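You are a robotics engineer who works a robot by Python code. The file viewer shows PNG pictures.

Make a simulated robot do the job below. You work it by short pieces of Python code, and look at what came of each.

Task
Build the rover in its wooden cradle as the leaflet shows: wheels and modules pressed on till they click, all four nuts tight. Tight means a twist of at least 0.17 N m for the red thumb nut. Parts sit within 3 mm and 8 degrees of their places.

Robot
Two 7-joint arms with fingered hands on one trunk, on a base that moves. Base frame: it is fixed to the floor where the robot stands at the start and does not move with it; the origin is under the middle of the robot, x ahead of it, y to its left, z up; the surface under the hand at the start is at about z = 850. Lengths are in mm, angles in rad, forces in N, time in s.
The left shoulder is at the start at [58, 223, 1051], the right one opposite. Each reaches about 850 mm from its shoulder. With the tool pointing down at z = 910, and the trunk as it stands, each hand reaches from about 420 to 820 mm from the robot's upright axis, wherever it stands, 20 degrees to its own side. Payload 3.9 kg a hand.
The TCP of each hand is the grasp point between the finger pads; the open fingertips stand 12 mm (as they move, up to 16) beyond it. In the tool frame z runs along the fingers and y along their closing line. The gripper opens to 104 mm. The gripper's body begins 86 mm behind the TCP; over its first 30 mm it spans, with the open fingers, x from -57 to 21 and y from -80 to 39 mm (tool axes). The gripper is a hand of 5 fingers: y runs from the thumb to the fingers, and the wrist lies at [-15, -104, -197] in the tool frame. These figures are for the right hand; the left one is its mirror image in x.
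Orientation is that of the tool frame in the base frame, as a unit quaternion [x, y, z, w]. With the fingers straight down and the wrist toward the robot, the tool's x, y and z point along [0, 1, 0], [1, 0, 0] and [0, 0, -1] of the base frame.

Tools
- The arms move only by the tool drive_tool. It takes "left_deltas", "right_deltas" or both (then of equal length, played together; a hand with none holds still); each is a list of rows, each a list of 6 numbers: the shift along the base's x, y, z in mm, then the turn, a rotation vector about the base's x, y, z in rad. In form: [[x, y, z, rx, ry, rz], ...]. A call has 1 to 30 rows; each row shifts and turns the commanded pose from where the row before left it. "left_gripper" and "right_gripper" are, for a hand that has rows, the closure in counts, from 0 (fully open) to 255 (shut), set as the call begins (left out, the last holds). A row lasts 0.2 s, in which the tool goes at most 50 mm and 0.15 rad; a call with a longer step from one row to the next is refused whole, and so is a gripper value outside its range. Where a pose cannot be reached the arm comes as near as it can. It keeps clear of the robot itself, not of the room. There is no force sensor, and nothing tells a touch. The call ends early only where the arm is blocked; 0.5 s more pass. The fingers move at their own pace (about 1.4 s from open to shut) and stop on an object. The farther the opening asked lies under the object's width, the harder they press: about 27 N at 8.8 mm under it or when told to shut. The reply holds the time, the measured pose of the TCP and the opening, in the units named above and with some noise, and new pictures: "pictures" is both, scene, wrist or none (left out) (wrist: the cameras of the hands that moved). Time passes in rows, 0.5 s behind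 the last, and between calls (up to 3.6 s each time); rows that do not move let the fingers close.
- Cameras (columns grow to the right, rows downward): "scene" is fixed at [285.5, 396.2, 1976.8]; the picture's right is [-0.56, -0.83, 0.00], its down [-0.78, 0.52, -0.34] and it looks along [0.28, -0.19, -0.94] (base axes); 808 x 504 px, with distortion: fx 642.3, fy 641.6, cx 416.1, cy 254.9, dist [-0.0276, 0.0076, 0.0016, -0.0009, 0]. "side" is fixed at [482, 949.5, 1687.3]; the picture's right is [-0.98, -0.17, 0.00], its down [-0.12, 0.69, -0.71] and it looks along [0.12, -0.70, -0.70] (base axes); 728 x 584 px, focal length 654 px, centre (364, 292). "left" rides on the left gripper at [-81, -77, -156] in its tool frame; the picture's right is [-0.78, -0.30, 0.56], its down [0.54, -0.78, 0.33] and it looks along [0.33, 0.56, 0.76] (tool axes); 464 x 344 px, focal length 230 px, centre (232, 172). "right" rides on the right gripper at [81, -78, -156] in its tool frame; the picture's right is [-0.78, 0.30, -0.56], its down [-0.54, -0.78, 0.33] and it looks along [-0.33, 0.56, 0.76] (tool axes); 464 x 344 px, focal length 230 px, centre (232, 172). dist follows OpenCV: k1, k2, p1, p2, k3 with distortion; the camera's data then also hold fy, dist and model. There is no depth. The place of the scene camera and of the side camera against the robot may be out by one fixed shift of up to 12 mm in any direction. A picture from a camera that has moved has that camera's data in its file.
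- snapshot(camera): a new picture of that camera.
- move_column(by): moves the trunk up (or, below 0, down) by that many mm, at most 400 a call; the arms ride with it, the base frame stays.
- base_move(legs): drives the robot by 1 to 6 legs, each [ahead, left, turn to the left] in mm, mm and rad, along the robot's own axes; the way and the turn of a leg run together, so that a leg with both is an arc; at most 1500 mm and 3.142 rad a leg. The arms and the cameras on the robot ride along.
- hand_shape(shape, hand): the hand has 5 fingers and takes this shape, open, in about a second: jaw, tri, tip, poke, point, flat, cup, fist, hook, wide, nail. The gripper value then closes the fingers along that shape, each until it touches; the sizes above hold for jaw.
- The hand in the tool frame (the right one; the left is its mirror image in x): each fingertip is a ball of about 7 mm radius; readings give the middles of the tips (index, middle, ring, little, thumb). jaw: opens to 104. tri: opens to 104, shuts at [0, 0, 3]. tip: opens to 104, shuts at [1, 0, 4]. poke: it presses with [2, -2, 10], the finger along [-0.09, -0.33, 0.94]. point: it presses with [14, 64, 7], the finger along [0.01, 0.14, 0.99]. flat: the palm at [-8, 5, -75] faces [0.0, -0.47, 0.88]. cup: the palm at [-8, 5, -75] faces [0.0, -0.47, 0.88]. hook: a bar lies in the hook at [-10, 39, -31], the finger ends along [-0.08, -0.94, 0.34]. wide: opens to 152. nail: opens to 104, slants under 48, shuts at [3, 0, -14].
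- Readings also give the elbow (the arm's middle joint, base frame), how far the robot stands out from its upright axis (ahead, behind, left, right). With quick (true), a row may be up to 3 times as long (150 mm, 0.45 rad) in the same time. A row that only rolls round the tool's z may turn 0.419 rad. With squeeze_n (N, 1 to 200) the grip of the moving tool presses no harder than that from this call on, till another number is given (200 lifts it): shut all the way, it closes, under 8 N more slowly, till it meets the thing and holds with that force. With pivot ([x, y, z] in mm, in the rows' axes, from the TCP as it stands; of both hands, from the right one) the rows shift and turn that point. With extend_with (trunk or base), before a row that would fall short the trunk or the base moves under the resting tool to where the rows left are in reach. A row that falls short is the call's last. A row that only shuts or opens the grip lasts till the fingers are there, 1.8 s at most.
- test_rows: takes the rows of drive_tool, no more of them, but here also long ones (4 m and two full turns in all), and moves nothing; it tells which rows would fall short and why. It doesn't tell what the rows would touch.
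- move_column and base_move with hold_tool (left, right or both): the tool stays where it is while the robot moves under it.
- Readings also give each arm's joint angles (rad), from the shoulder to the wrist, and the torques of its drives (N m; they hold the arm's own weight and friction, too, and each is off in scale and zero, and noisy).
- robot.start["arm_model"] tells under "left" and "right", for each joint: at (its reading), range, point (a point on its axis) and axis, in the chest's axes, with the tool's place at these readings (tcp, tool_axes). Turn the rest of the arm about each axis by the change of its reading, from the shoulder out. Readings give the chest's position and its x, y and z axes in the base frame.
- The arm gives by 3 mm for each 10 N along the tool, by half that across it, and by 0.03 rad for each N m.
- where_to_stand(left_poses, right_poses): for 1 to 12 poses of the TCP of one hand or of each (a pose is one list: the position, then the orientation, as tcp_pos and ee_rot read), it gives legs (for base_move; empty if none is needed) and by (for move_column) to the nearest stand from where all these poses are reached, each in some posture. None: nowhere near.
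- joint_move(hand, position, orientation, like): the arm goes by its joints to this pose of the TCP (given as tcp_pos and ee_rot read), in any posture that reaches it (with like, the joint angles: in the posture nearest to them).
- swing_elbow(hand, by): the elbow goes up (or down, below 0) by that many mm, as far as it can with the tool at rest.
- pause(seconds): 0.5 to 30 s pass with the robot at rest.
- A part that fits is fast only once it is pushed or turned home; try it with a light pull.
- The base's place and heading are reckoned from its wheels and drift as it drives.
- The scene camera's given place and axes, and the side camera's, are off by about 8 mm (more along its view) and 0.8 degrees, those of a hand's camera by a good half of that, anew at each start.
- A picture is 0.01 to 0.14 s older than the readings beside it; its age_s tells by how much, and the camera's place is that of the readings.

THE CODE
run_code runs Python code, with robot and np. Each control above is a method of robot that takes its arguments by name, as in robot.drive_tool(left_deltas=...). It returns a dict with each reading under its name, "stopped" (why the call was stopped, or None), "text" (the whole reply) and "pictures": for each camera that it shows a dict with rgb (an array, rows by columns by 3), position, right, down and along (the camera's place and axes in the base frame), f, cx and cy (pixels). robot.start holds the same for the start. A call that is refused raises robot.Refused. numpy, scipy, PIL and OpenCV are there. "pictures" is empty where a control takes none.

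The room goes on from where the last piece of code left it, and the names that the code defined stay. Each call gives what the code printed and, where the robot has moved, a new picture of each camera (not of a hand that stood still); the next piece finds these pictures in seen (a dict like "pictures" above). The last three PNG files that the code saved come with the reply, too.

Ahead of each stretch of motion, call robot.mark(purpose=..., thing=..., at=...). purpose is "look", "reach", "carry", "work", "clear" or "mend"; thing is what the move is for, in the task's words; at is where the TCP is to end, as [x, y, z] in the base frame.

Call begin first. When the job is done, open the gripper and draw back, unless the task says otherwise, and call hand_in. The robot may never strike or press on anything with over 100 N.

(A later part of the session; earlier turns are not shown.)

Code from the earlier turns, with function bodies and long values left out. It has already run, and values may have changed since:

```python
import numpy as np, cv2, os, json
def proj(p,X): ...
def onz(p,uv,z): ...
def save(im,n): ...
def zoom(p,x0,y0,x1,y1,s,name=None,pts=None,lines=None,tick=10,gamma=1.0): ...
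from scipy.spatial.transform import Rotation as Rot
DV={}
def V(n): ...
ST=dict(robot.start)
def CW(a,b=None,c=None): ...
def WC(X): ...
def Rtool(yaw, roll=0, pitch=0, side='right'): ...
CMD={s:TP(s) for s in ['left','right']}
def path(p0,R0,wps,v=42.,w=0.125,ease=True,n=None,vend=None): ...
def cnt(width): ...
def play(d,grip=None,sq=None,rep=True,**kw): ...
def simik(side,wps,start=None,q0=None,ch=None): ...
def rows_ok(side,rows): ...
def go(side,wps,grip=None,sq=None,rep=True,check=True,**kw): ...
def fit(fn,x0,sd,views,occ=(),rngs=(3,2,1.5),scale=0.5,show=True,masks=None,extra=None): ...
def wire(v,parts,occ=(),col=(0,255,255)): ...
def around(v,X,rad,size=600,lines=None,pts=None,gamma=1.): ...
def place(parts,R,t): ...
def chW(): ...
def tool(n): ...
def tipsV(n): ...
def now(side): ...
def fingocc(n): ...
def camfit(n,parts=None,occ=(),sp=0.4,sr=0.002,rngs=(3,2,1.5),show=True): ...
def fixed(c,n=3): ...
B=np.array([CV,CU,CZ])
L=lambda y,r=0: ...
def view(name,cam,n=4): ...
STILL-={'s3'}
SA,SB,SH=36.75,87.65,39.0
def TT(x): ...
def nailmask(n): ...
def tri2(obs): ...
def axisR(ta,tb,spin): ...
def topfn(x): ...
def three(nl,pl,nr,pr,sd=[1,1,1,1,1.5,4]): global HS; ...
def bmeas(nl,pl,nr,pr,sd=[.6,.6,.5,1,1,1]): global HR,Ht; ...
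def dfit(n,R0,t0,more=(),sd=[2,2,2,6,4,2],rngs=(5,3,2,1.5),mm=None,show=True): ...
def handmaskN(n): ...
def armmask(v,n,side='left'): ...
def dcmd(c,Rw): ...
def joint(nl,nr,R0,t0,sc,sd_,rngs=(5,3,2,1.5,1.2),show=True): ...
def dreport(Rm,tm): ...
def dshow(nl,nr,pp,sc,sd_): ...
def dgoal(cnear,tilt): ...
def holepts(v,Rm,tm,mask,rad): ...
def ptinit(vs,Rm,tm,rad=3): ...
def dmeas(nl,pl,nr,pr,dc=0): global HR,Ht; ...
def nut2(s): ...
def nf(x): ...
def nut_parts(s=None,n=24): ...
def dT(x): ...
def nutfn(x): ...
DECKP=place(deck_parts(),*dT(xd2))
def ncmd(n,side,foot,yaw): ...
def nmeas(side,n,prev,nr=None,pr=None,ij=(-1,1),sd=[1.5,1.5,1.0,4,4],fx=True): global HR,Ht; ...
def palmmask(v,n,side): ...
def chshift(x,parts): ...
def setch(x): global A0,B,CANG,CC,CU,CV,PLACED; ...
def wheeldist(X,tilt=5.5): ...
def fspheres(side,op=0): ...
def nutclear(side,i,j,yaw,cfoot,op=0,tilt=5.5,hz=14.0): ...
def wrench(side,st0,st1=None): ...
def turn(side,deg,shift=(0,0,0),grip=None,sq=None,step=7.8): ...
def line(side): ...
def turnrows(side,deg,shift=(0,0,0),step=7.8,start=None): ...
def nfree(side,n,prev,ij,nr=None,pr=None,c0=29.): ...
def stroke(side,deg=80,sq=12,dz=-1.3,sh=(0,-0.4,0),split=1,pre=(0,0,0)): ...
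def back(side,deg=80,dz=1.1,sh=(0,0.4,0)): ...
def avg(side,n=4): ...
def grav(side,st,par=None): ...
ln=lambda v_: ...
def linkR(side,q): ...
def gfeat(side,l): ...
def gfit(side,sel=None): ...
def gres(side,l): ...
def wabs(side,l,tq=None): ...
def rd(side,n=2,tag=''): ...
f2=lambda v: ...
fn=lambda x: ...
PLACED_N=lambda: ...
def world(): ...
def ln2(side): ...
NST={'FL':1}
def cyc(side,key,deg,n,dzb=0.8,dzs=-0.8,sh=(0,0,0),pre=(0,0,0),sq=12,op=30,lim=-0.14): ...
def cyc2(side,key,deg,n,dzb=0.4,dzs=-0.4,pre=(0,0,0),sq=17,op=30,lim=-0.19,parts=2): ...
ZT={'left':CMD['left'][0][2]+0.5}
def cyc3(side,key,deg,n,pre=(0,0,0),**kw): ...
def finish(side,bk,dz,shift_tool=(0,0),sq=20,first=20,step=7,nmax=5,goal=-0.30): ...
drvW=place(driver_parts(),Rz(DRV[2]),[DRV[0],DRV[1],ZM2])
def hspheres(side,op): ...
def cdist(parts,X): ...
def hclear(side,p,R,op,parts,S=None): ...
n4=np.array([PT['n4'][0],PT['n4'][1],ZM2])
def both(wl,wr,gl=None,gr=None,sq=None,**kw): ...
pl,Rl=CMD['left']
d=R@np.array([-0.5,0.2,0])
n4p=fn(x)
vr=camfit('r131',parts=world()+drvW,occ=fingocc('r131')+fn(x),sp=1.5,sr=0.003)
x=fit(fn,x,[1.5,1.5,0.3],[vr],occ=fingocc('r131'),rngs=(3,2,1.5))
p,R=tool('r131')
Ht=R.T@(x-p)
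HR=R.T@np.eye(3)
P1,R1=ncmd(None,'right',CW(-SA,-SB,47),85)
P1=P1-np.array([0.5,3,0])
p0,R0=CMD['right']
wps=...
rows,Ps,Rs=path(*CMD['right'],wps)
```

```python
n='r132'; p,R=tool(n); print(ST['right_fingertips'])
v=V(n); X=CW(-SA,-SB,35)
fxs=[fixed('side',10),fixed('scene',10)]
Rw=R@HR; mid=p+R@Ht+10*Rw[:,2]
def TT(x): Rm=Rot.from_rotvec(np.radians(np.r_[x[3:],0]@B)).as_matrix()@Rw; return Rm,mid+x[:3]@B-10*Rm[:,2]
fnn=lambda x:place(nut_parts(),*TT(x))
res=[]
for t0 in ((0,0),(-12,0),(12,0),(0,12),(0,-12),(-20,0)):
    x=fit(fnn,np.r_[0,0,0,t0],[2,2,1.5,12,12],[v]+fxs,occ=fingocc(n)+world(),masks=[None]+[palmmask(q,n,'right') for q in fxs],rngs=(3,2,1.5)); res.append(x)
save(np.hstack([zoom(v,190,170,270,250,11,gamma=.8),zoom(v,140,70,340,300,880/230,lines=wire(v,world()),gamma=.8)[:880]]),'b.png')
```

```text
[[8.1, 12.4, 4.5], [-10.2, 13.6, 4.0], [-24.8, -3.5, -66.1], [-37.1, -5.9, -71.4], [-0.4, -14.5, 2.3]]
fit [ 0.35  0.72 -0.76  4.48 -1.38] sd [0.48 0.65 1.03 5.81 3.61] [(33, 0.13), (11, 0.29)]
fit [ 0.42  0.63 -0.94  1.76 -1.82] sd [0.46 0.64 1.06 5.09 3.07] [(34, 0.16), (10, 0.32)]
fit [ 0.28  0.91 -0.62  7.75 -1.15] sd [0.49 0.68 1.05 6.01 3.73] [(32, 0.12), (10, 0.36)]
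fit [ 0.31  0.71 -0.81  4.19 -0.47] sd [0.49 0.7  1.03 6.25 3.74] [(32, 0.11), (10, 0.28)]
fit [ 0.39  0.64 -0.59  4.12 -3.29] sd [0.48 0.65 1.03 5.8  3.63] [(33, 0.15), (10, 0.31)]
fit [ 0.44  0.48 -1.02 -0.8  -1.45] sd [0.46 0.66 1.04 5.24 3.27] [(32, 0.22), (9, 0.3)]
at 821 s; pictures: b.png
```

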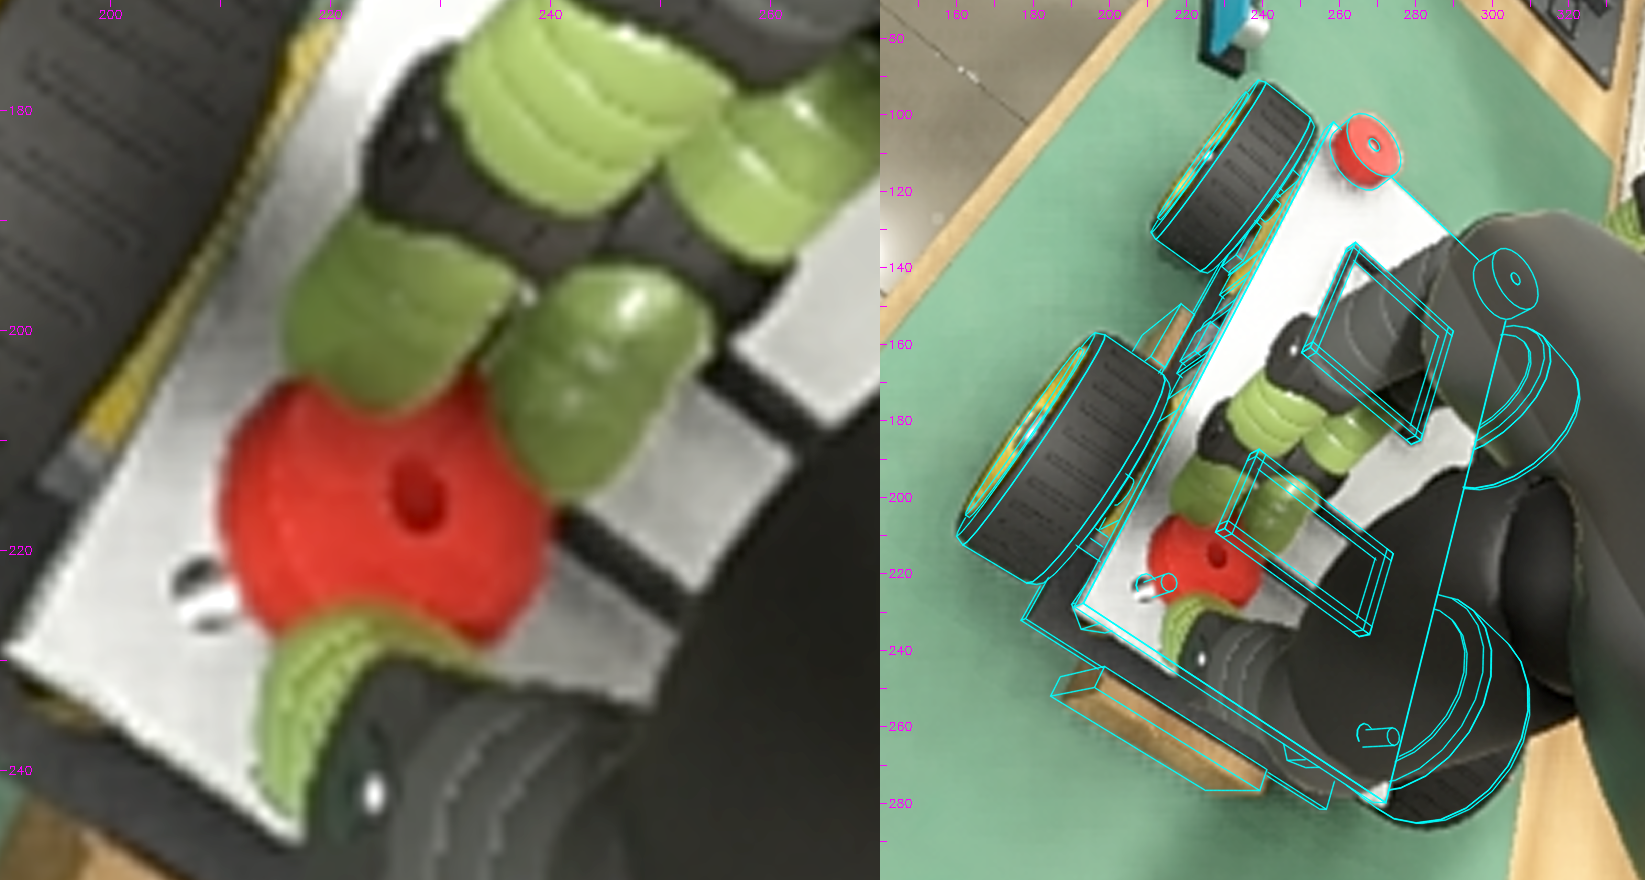

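```python
view('r133','right',14); DV['r133']=DV['r132'].copy(); v=V('r133')
def redz(v,x0,y0,x1,y1,s,lo,hi,lines=None):
    g=v['rgb'][...,0].astype(float); im=np.clip((g-lo)/(hi-lo),0,1)*255; return zoom(np.dstack([im]*3).astype(np.uint8),x0,y0,x1,y1,s,lines=lines)
print(v['rgb'][215,208:242,0])
v1=V('r131'); print(v1['rgb'][218,208:242,0])
save(np.hstack([redz(v,205,195,245,235,16,170,240),redz(v1,205,195,245,235,16,70,130),zoom(v,205,195,245,235,16)]),'b.png')
```

```text
[216 241 161 151 180 188 190 207 204 203 202 205 203 201 197 194 193 170 134 130 130 130 136 172 184 181 177 170 160 148 128 113 108 100]
[ 23  29  62  92  99  99 101 106 111 114 113 113 114 114 114 111 110 109  96  71  69  69  68  69  84 102 100 100  99 101 103 100  93  84]
at 821 s; pictures: b.png
```

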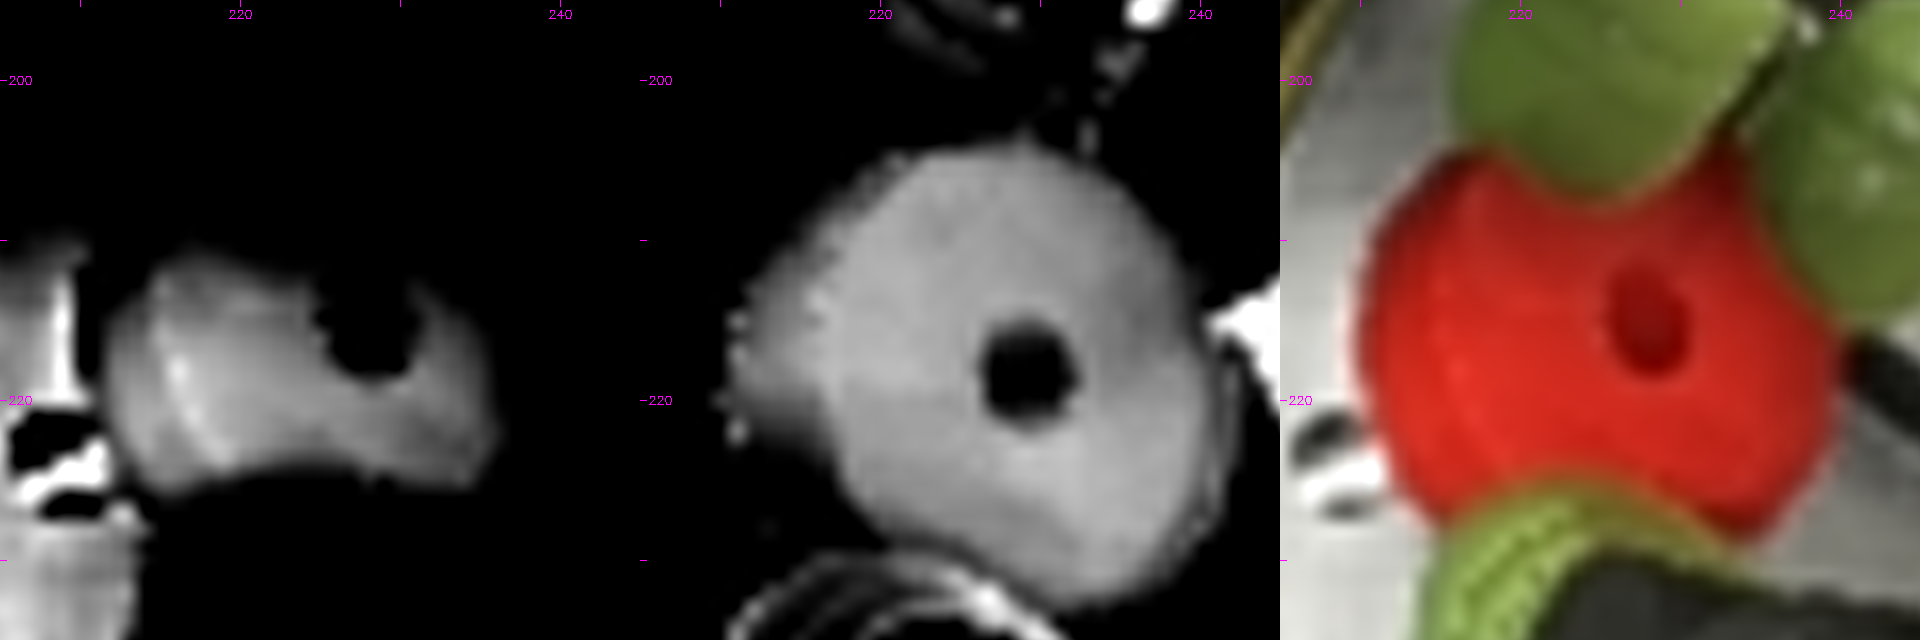

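```python
vs=fixed('side',16); vc=fixed('scene',12)
for u in (439,440,441,442,443): print(u,vs['rgb'][226:246,u,0].astype(int)-vs['rgb'][226:246,u,1].astype(int))
print(vs['rgb'][226:246,441,0])
n='r133'; p,R=tool(n)
def rimv(x):
    Rm,tm=TT(x); t=np.linspace(0,2*np.pi,90); out=[]
    for z,sel in((14.5,'min'),(14.5,'max'),(5.5,'max')):
        uv=proj(vs,tm+(np.c_[12.3*np.cos(t),12.3*np.sin(t),np.full(90,z)])@Rm.T); out.append(getattr(np,sel)(uv[:,1]))
    return np.array(out)
for pri in (3,10):
  x=fit(fnn,[1,1,-2.4,0,0],[2,2,2,pri,pri],[v,vc],occ=fingocc(n)+world(),masks=[None,palmmask(vc,n,'right')],rngs=(3,2,1.5),extra=lambda x:(rimv(x)-[229.4,238.6,242.3])/0.45)
  Rm,tm=TT(x); print(rimv(x),'foot',WC(tm)+[SA,SB,0],'in hand',R.T@(tm-p))
ln=lambda v_:wire(v_,fnn(x))+wire(v_,chW()+DECKP,fnn(x),col=(255,0,255))
save(np.vstack([np.hstack([around(v_,tm+[0,0,3],30,500,lines=ln(v_),gamma=.8) for v_ in (v,vs,vc)]),np.hstack([around(v_,tm+[0,0,3],30,500,gamma=.8) for v_ in (v,vs,vc)])]),'b.png')
```

```text
439 [ 1  2  6 16 29 40 44 44 43 38 26 15  9 11 12 13  9  6  5  6]
440 [ 0  1  8 25 50 70 76 75 70 62 48 34 28 29 31 29 18  9  6  5]
441 [-2  1  8 28 59 84 90 84 74 64 53 42 36 37 39 34 23 11  6  5]
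442 [-2  1  6 23 50 73 77 65 50 41 35 29 26 26 26 23 16  8  6  5]
443 [-1  0  4 14 33 46 45 32 19 13  9  8  9 10  8  5  4  4  5  6]
[ 63  60  61  72 123 178 184 173 163 152 137 117 105  66  56  47  60 105 130 132]
fit [ 0.97  1.26 -2.56 -0.3  -0.68] sd [0.31 0.34 0.46 2.14 2.18] [(31, 0.14), (10, 0.25)]
[229.5  238.4  242.32] foot [-0.41  1.94 43.84] in hand [ 0.11  0.9  16.96]
fit [ 0.99  1.23 -2.56 -0.5  -1.11] sd [0.33 0.38 0.47 2.96 3.07] [(31, 0.21), (10, 0.24)]
[229.47 238.43 242.33] foot [-0.32  1.87 43.84] in hand [ 0.03  0.83 16.96]
at 821 s; pictures: b.png
```

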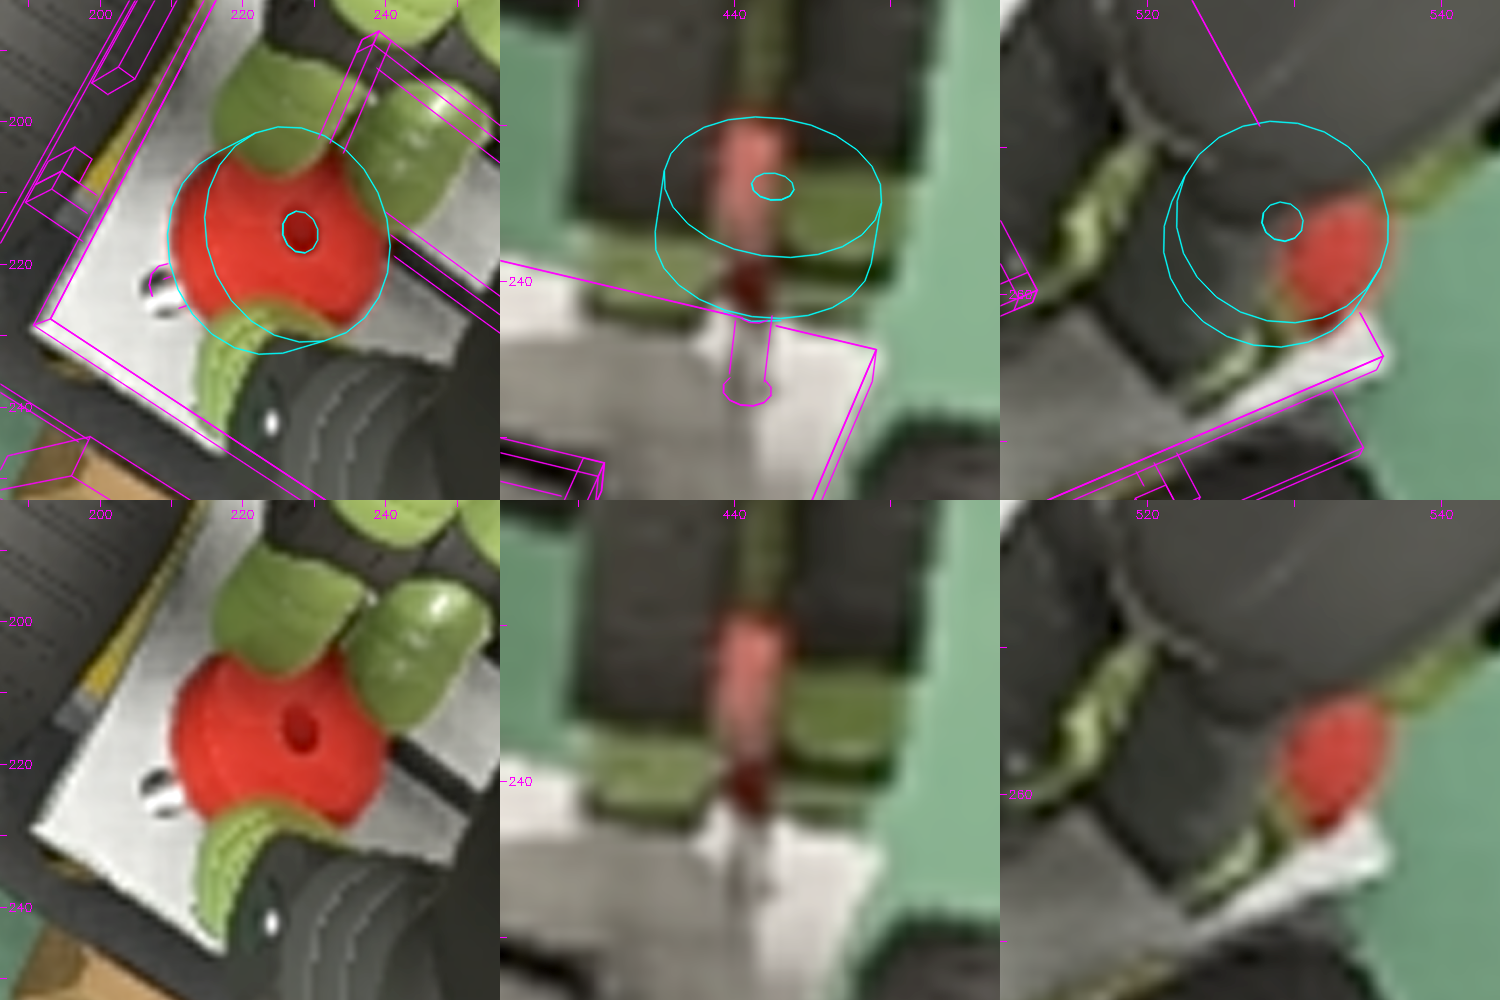

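```python
print(proj(v,CW(-SA,-SB,27.2)),proj(v,CW(-SA,-SB,39)))
save(zoom(v,198,212,222,236,36,lines=wire(v,chW()+DECKP,col=(255,0,255)),tick=2),'b.png')
print(WC(onz(v,(208.3,223.4),CC[2]+27.2))+[SA,SB,0])
# chassis pose check from the fixed cameras and both hand cameras
```

```text
[[209.34 224.24]] [[215.87 221.95]]
[[-1.27  0.11 27.2 ]]
at 821 s; pictures: b.png
```

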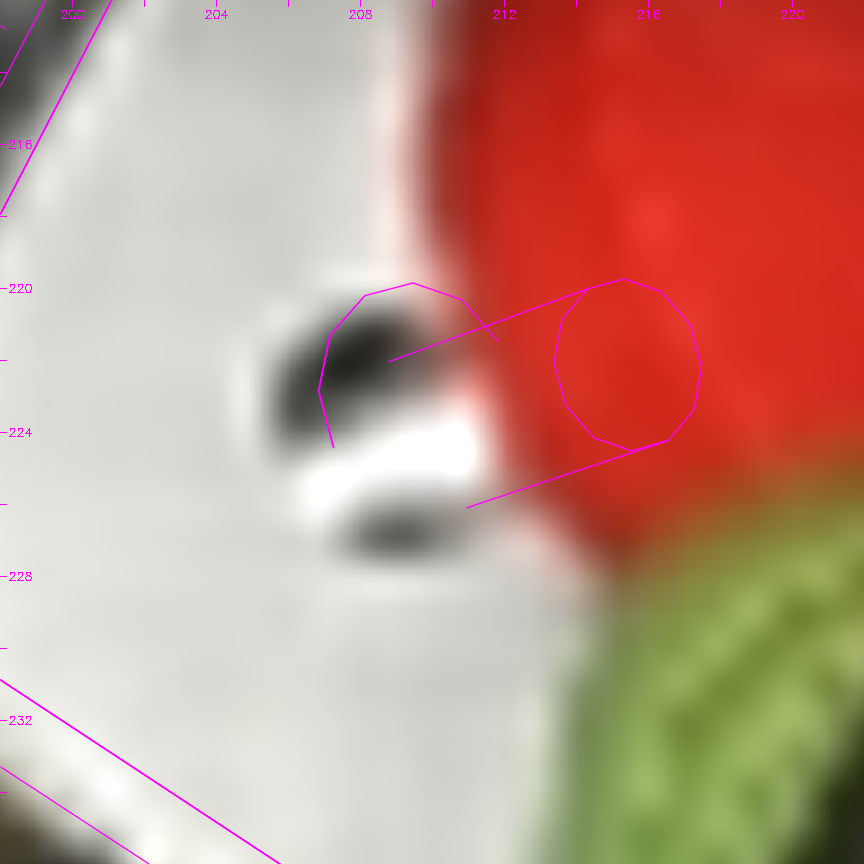

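```python
p,R=tool('r133'); HR=R.T@Rm; Ht=R.T@(tm-p)
p,R=CMD['right']; go('right',[(p+np.array([0.1,-2.2,-3.0])@B,R,2)])
Rm,tm=nmeas('right','r134','r133',ij=(-1,-1),sd=[0.8,0.8,0.4,1,1])
```

```text
right t=822.2 at [508.05  35.14 942.16] err [-1.27  0.66  0.2 ] rot err [ 0.32  0.09 -0.11] read-cam [0.05 0.56 0.74] w 15.2 stop None
camfit r134 675 med 0.37 tool shift [0.65 0.17 0.46]
fit [-0.28 -0.47 -0.06  0.14 -0.02] sd [0.27 0.32 0.37 0.98 0.96] [(30, 0.23), (9, 0.24)]
foot [-1.13 -0.22 41.45] tilt [-1.97 -0.61] tool-cmd [-0.98  2.99  0.66] in hand [ 0.34  0.41 17.01] w 15.2
at 822 s; pictures: scene, side, b.png
```

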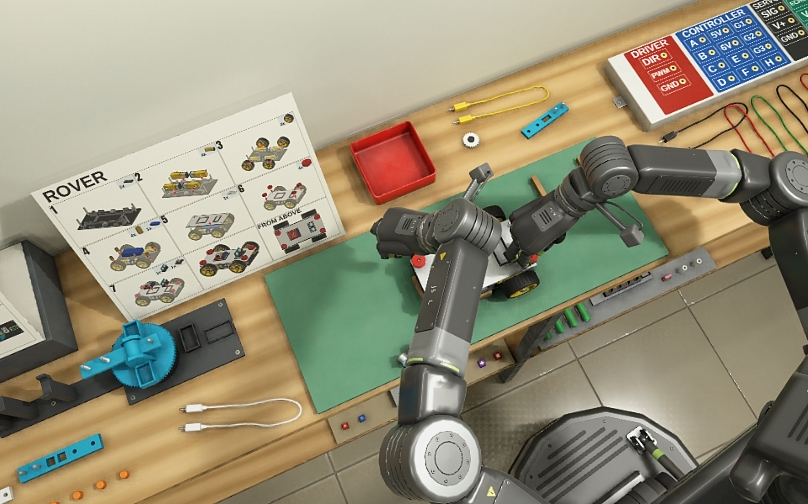

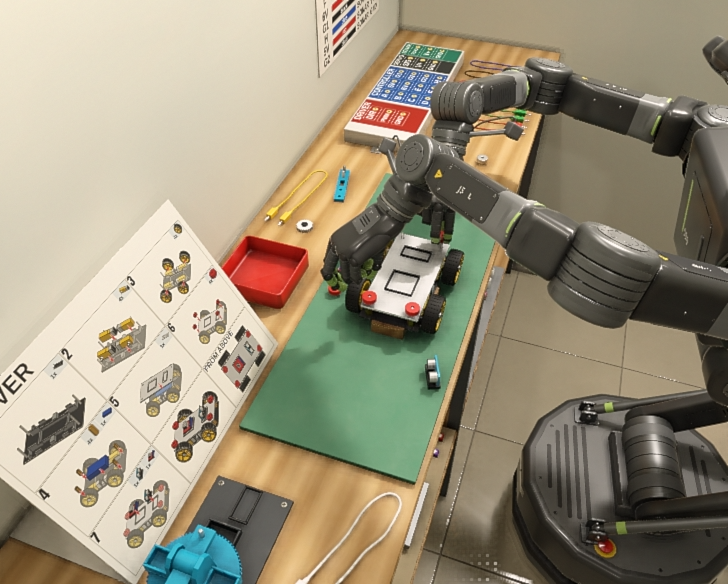

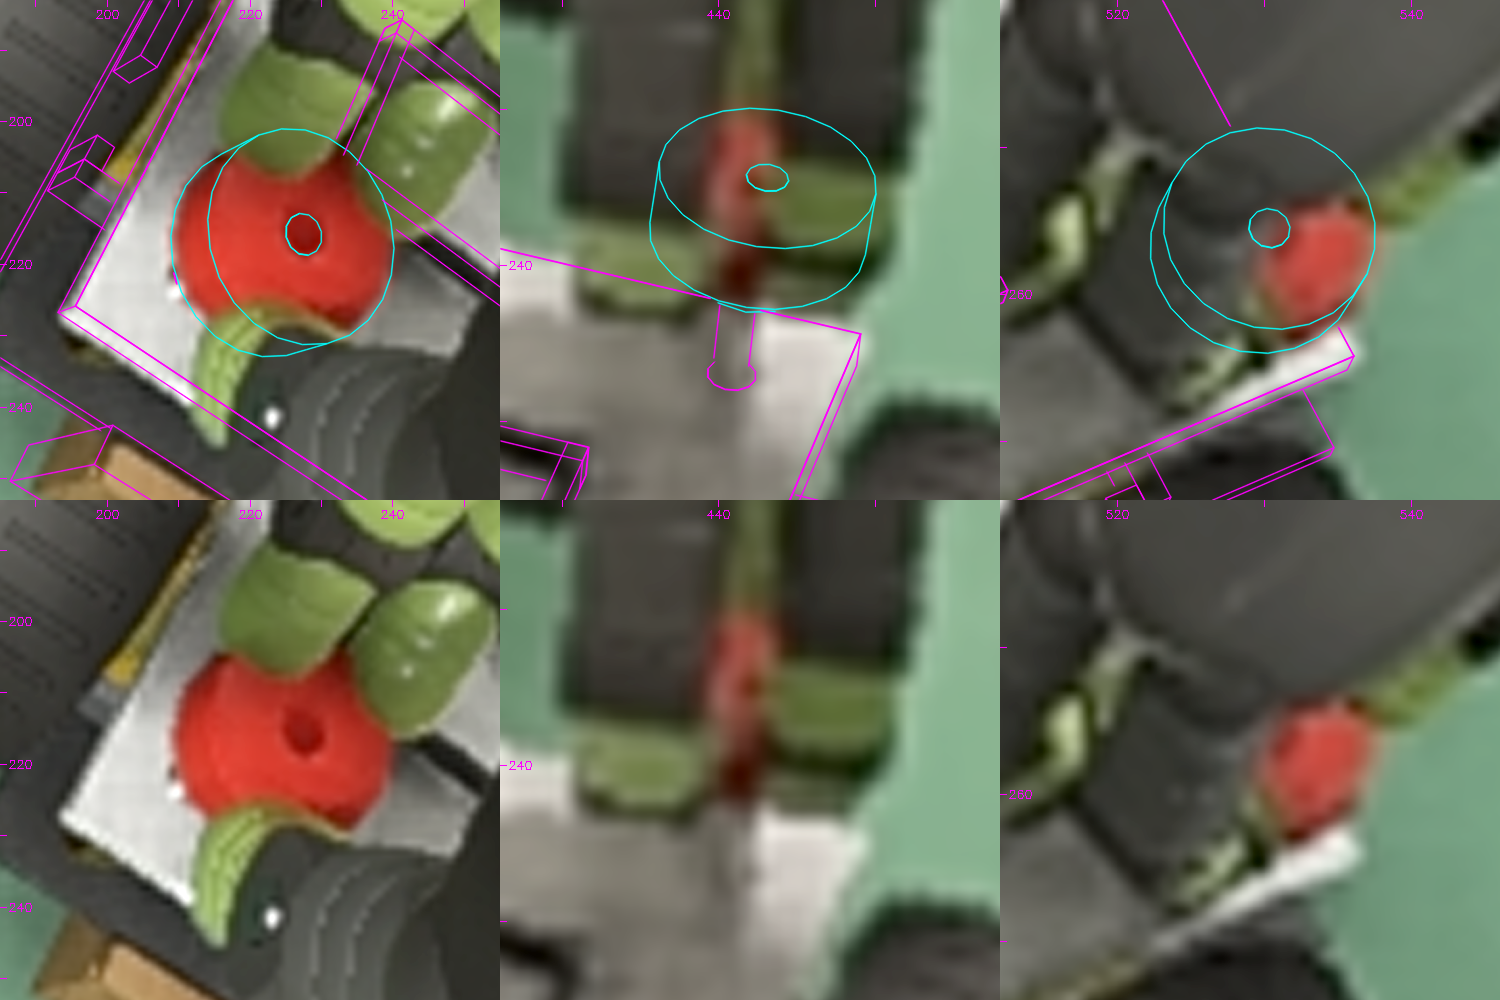

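```python
p,R=CMD['right']; go('right',[(p+np.array([0.8,0,-1.0])@B,R,1),(p+np.array([0.8,0,-5.5])@B,R,2)]); w=ln2('right')
if w[2]>-3.5:
    p,R=CMD['right']; go('right',[(p+np.array([0,0,-5.5])@B,R,3)]); w=ln2('right')
Rm,tm=nmeas('right','r135','r134',ij=(-1,-1),sd=[0.8,0.8,1.5,1.5,1.5])
```

```text
right t=823.4 at [508.62  35.61 937.72] err [-1.48  1.26  1.25] rot err [ 0.4   0.12 -0.07] read-cam [ 0.18 -0.51 -1.12] w 16.2 stop None
823.4 85 F [-0.2 -0.1 -0.9] tz 0.04 w 16.2 tips [  8.1  12.4 -10.2  13.8  -0.6 -16.4] err [-1.7  1.   1.3] 
right t=824.5 at [510.88  36.67 932.44] err [0.77 2.33 1.48] rot err [ 0.47 -0.03 -0.04] read-cam [-0.68 -0.97 -1.04] w 16.2 stop None
824.5 85 F [-1.  -0.4 -0.1] tz -0.07 w 16.2 tips [  8.1  12.4 -10.2  13.8  -0.6 -16.4] err [0.4 2.4 1.5] 
camfit r135 709 med 0.38 tool shift [-0.76 -1.61 -0.31]
fit [ 0.04  0.06  0.49  0.17 -0.24] sd [0.37 0.45 0.82 1.44 1.37] [(34, 0.26), (9, 0.16)]
foot [ 0.41 -0.08 31.45] tilt [-2.27 -0.91] tool-cmd [-0.33  3.    1.16] in hand [ 0.24  0.49 16.52] w 16.2
at 825 s; pictures: scene, right, side, b.png
```

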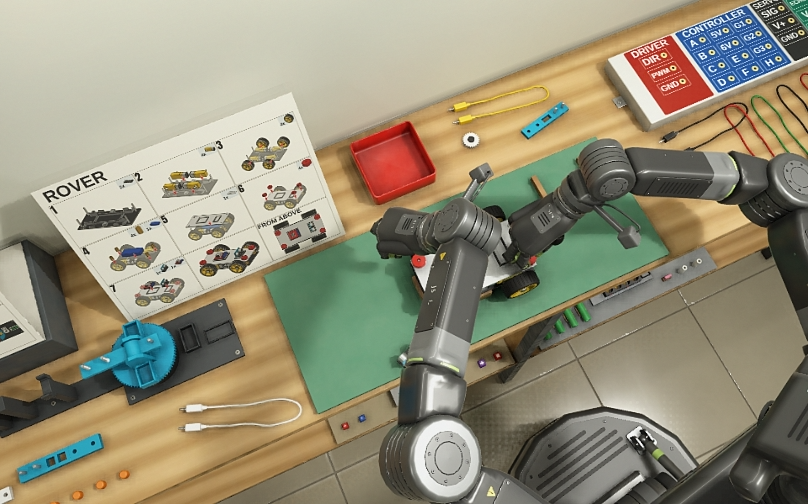

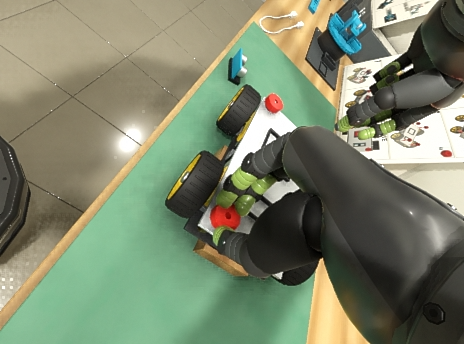

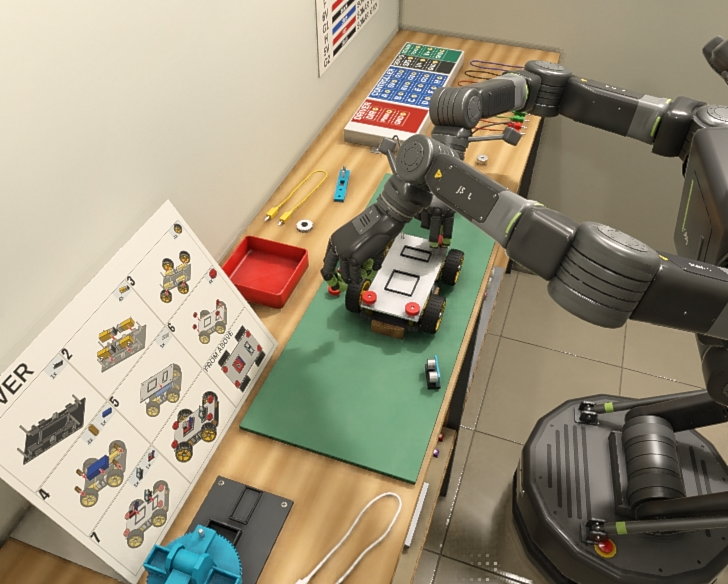

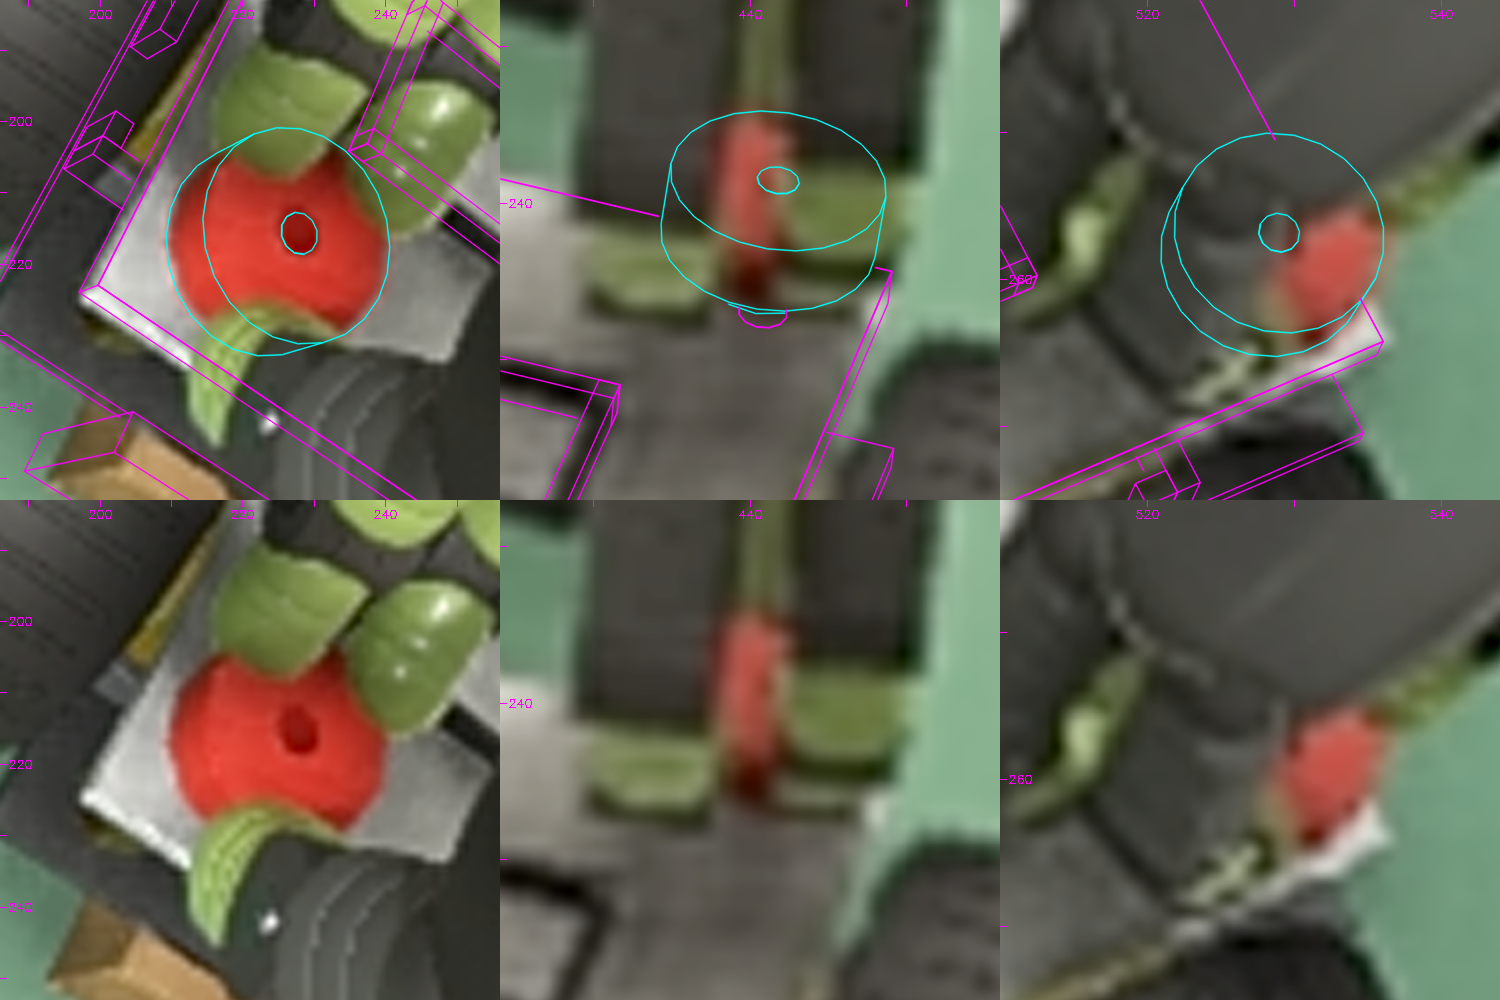

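```python
p,R=CMD['right']; go('right',[(p+np.array([-0.3,0,-3.2])@B,R,2)]); w=ln2('right')
Ht=np.array([0.0,0.6,16.5])
robot.mark(purpose='work',thing='red thumb nut',at=[float(v) for v in CMD['right'][0]])
turn('right',-39,shift=(0,0,-0.4),step=8.4); ln2('right')
turn('right',-39,shift=(0,0,-0.3),step=8.4); ln2('right')
NST['NR']=1
x=nfree('right','r136','r135',(-1,-1),c0=29.2)
T=np.array([WC(t) for t in tipsV('r136')[[0,1,4]]]); print(T+[SA,SB,0],wheeldist(T)-7)
```

```text
right t=825.5 at [510.55  36.3  931.13] err [0.75 1.9  3.36] rot err [ 0.56 -0.15 -0.16] read-cam [-1.05 -1.6  -0.73] w 16.4 stop None
825.5 85 F [-2.6 -1.2 -3.1] tz -0.03 w 16.4 tips [  8.1  11.2  -8.9  13.5  -0.9 -17.2] err [0.4 2.  3.4] 
827.0 46 F [-0.3  0.9 -4.4] tz -0.01 w 15.8 tips [  8.3  10.9  -7.6  13.9  -1.  -15.9] err [0.8 1.3 1.9] 
828.4 7 F [-1.6  2.2 -4.8] tz -0.05 w 16.8 tips [  8.8  11.1  -7.6  13.9  -0.2 -15.6] err [0.6 0.2 1.8] 
fit [ 0.17  0.13 29.85 -0.21  0.19] sd [0.34 0.32 0.65 0.92 0.93] [(30, 0.24), (33, 0.38), (23, 0.39)]
nut in tool [ 0.89 -0.6  15.36] tool-cmd [0.77 2.64 2.31]
[[  8.86  11.12  41.54]
 [ 16.39  -3.71  42.68]
 [-13.99  -5.4   43.84]] [22.77 31.75  8.52]
at 828 s; pictures: scene, right, side, b.png
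```

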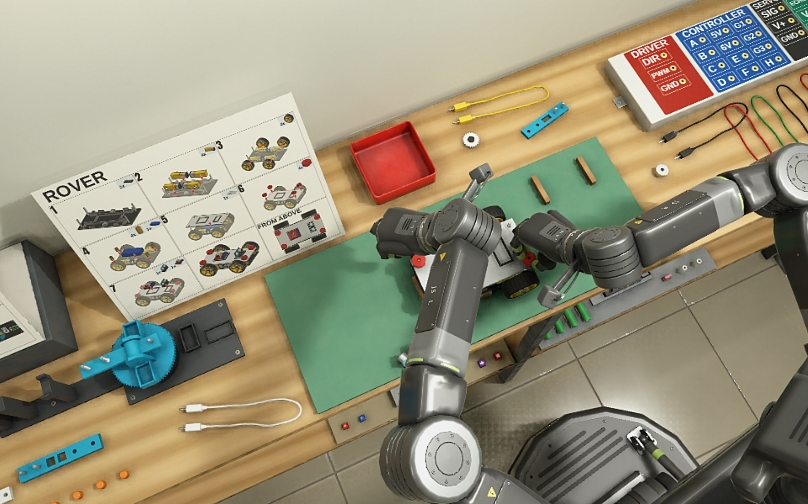

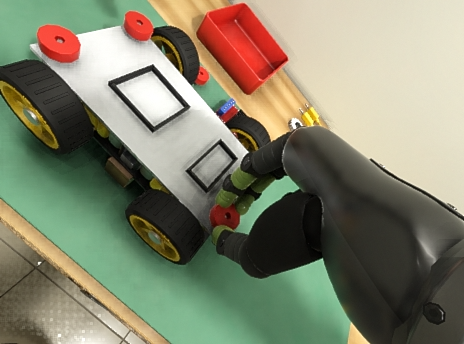

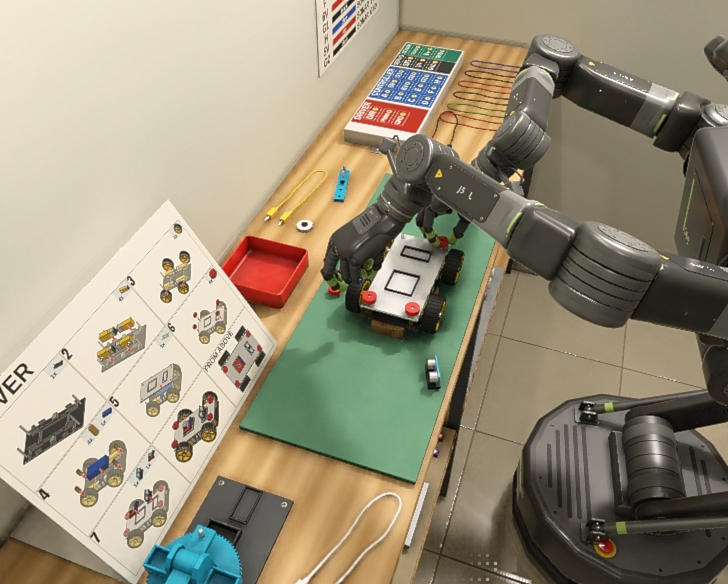

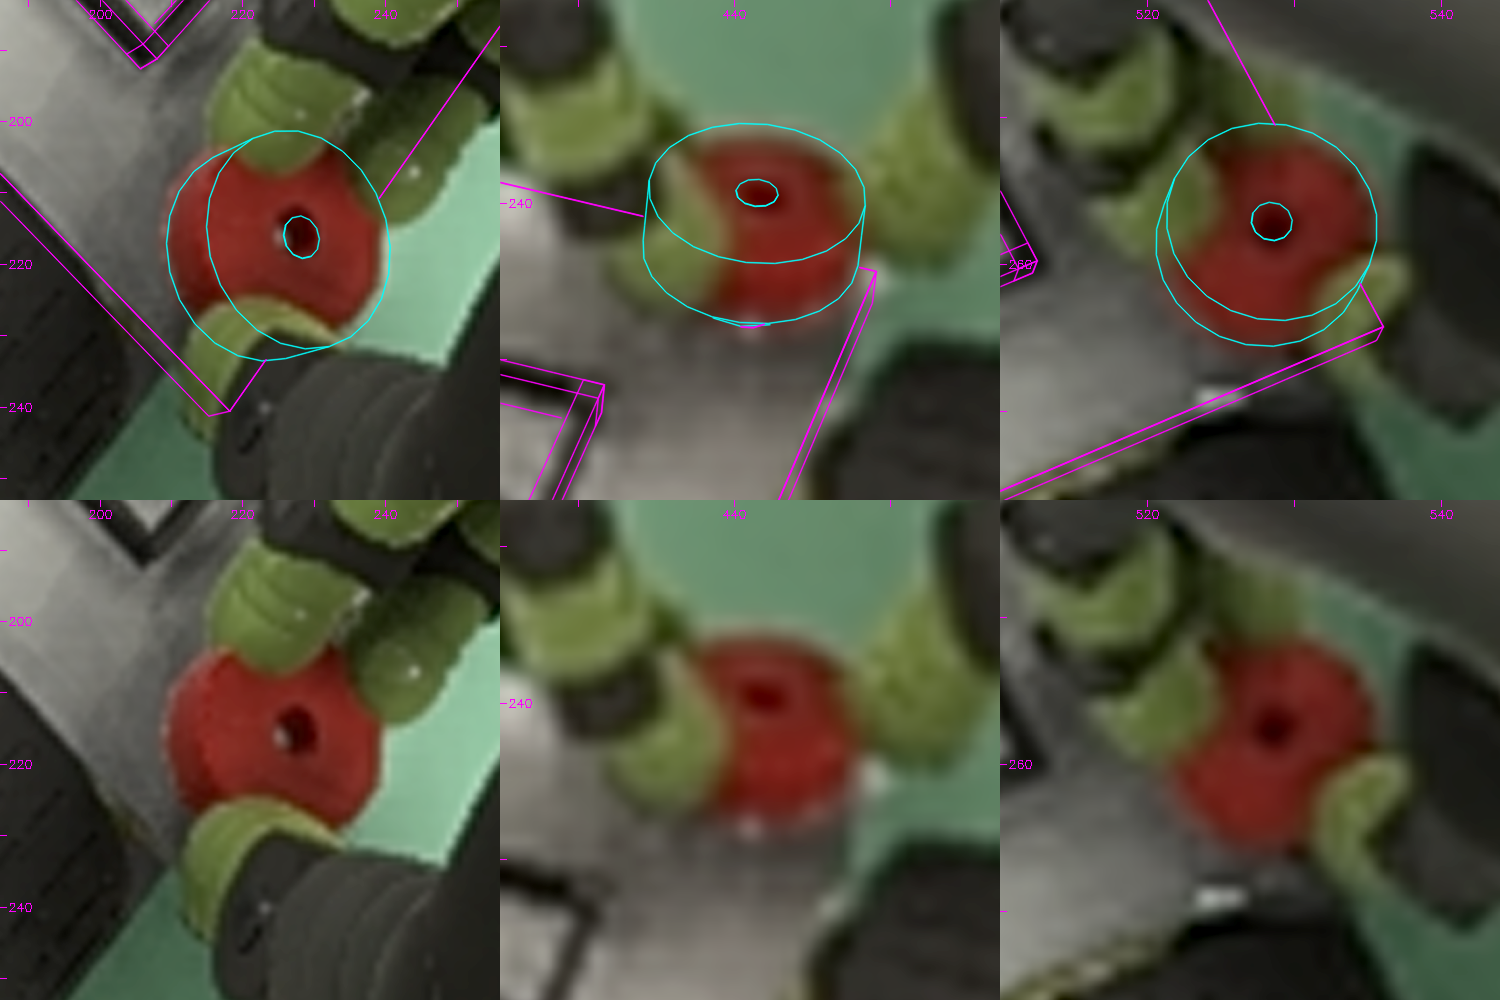

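```python
def cycz(side,key,deg,n,pre=(0,0,0),sq=12,op=30,lim=-0.19,dzs=-0.5,gain=0.7):
    for k in range(n):
        dz=float(np.clip(ZT[side]-now(side)[0][2],-1.5,1.5))*gain
        rows=np.vstack([np.tile([0,0,0.15,0,0,0],(2,1)),turnrows(side,deg,(np.array(pre) if k==0 else np.zeros(3))@B+[0,0,dz-dzs-0.3],step=8.4)])
        play({side:rows},{side:cnt(op)},rep=False); wb=wabs(side,ST); eb=B@(now(side)[0]-CMD[side][0])
        rows=np.vstack([np.zeros((2,6)),turnrows(side,-deg,[0,0,dzs],step=8.4)])
        play({side:rows},{side:255},sq,rep=False); NST[key]+=1; print(NST[key],'back F',(B@wb[:3]).round(1),'%.2f'%wb[5],eb.round(1),'|',end=' '); w=ln2(side)
        if np.linalg.norm(w[:3])>8.5 or ST[side+'_width']<12.5 or w[5]<lim or ST['stopped']: print('halt'); return False
    return True
ZT['right']=now('right')[0][2]; zt=ZT['right']-3.9
cycz('right','NR',78,1,pre=(0.5,0.3,-2.2),dzs=-0.7); ZT['right']=zt
cycz('right','NR',78,2)
x=nfree('right','r137','r136',(-1,-1),c0=29.0)
T=np.array([WC(t) for t in tipsV('r137')[[0,1,4]]]); print(T+[SA,SB,0],wheeldist(T)-7)
```

```text
2 back F [-0.5 -0.2 -0.8] 0.04 [-1.8  1.  -0.3] | 835.8 7 F [ 0.7 -1.6 -0.4] tz -0.01 w 16.3 tips [  8.8  16.6  -8.8  15.2  -0.9 -15.4] err [-0.2  0.7 -0.2] 
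3 back F [-0.  -0.  -0.4] 0.04 [-1.   0.3 -1.4] | 843.1 7 F [-1.4 -1.2 -0.7] tz 0.02 w 13.5 tips [  8.2  12.8  -8.9  14.8  -0.1 -15.2] err [ 0.   0.8 -0.8] 
4 back F [-0.1  0.7 -1.4] -0.08 [-1.7  0.9 -1. ] | 851.2 7 F [ 0.9 -1.3  0.3] tz 0.02 w 15.2 tips [ 10.   14.  -10.4  15.    0.  -15.7] err [ 0.1  1.  -0.8] 
fit [ 0.23  0.21 28.85 -0.35  0.29] sd [0.34 0.32 0.61 0.92 0.93] [(29, 0.52), (37, 0.24), (25, 0.51)]
nut in tool [-0.66 -0.14 10.97] tool-cmd [-0.48  3.82 -1.53]
[[ 10.6   14.53  36.  ]
 [ 17.5   -4.69  35.87]
 [-14.9   -3.69  36.61]] [23.94 31.41  2.57]
at 851 s; pictures: scene, right, side, b.png
```

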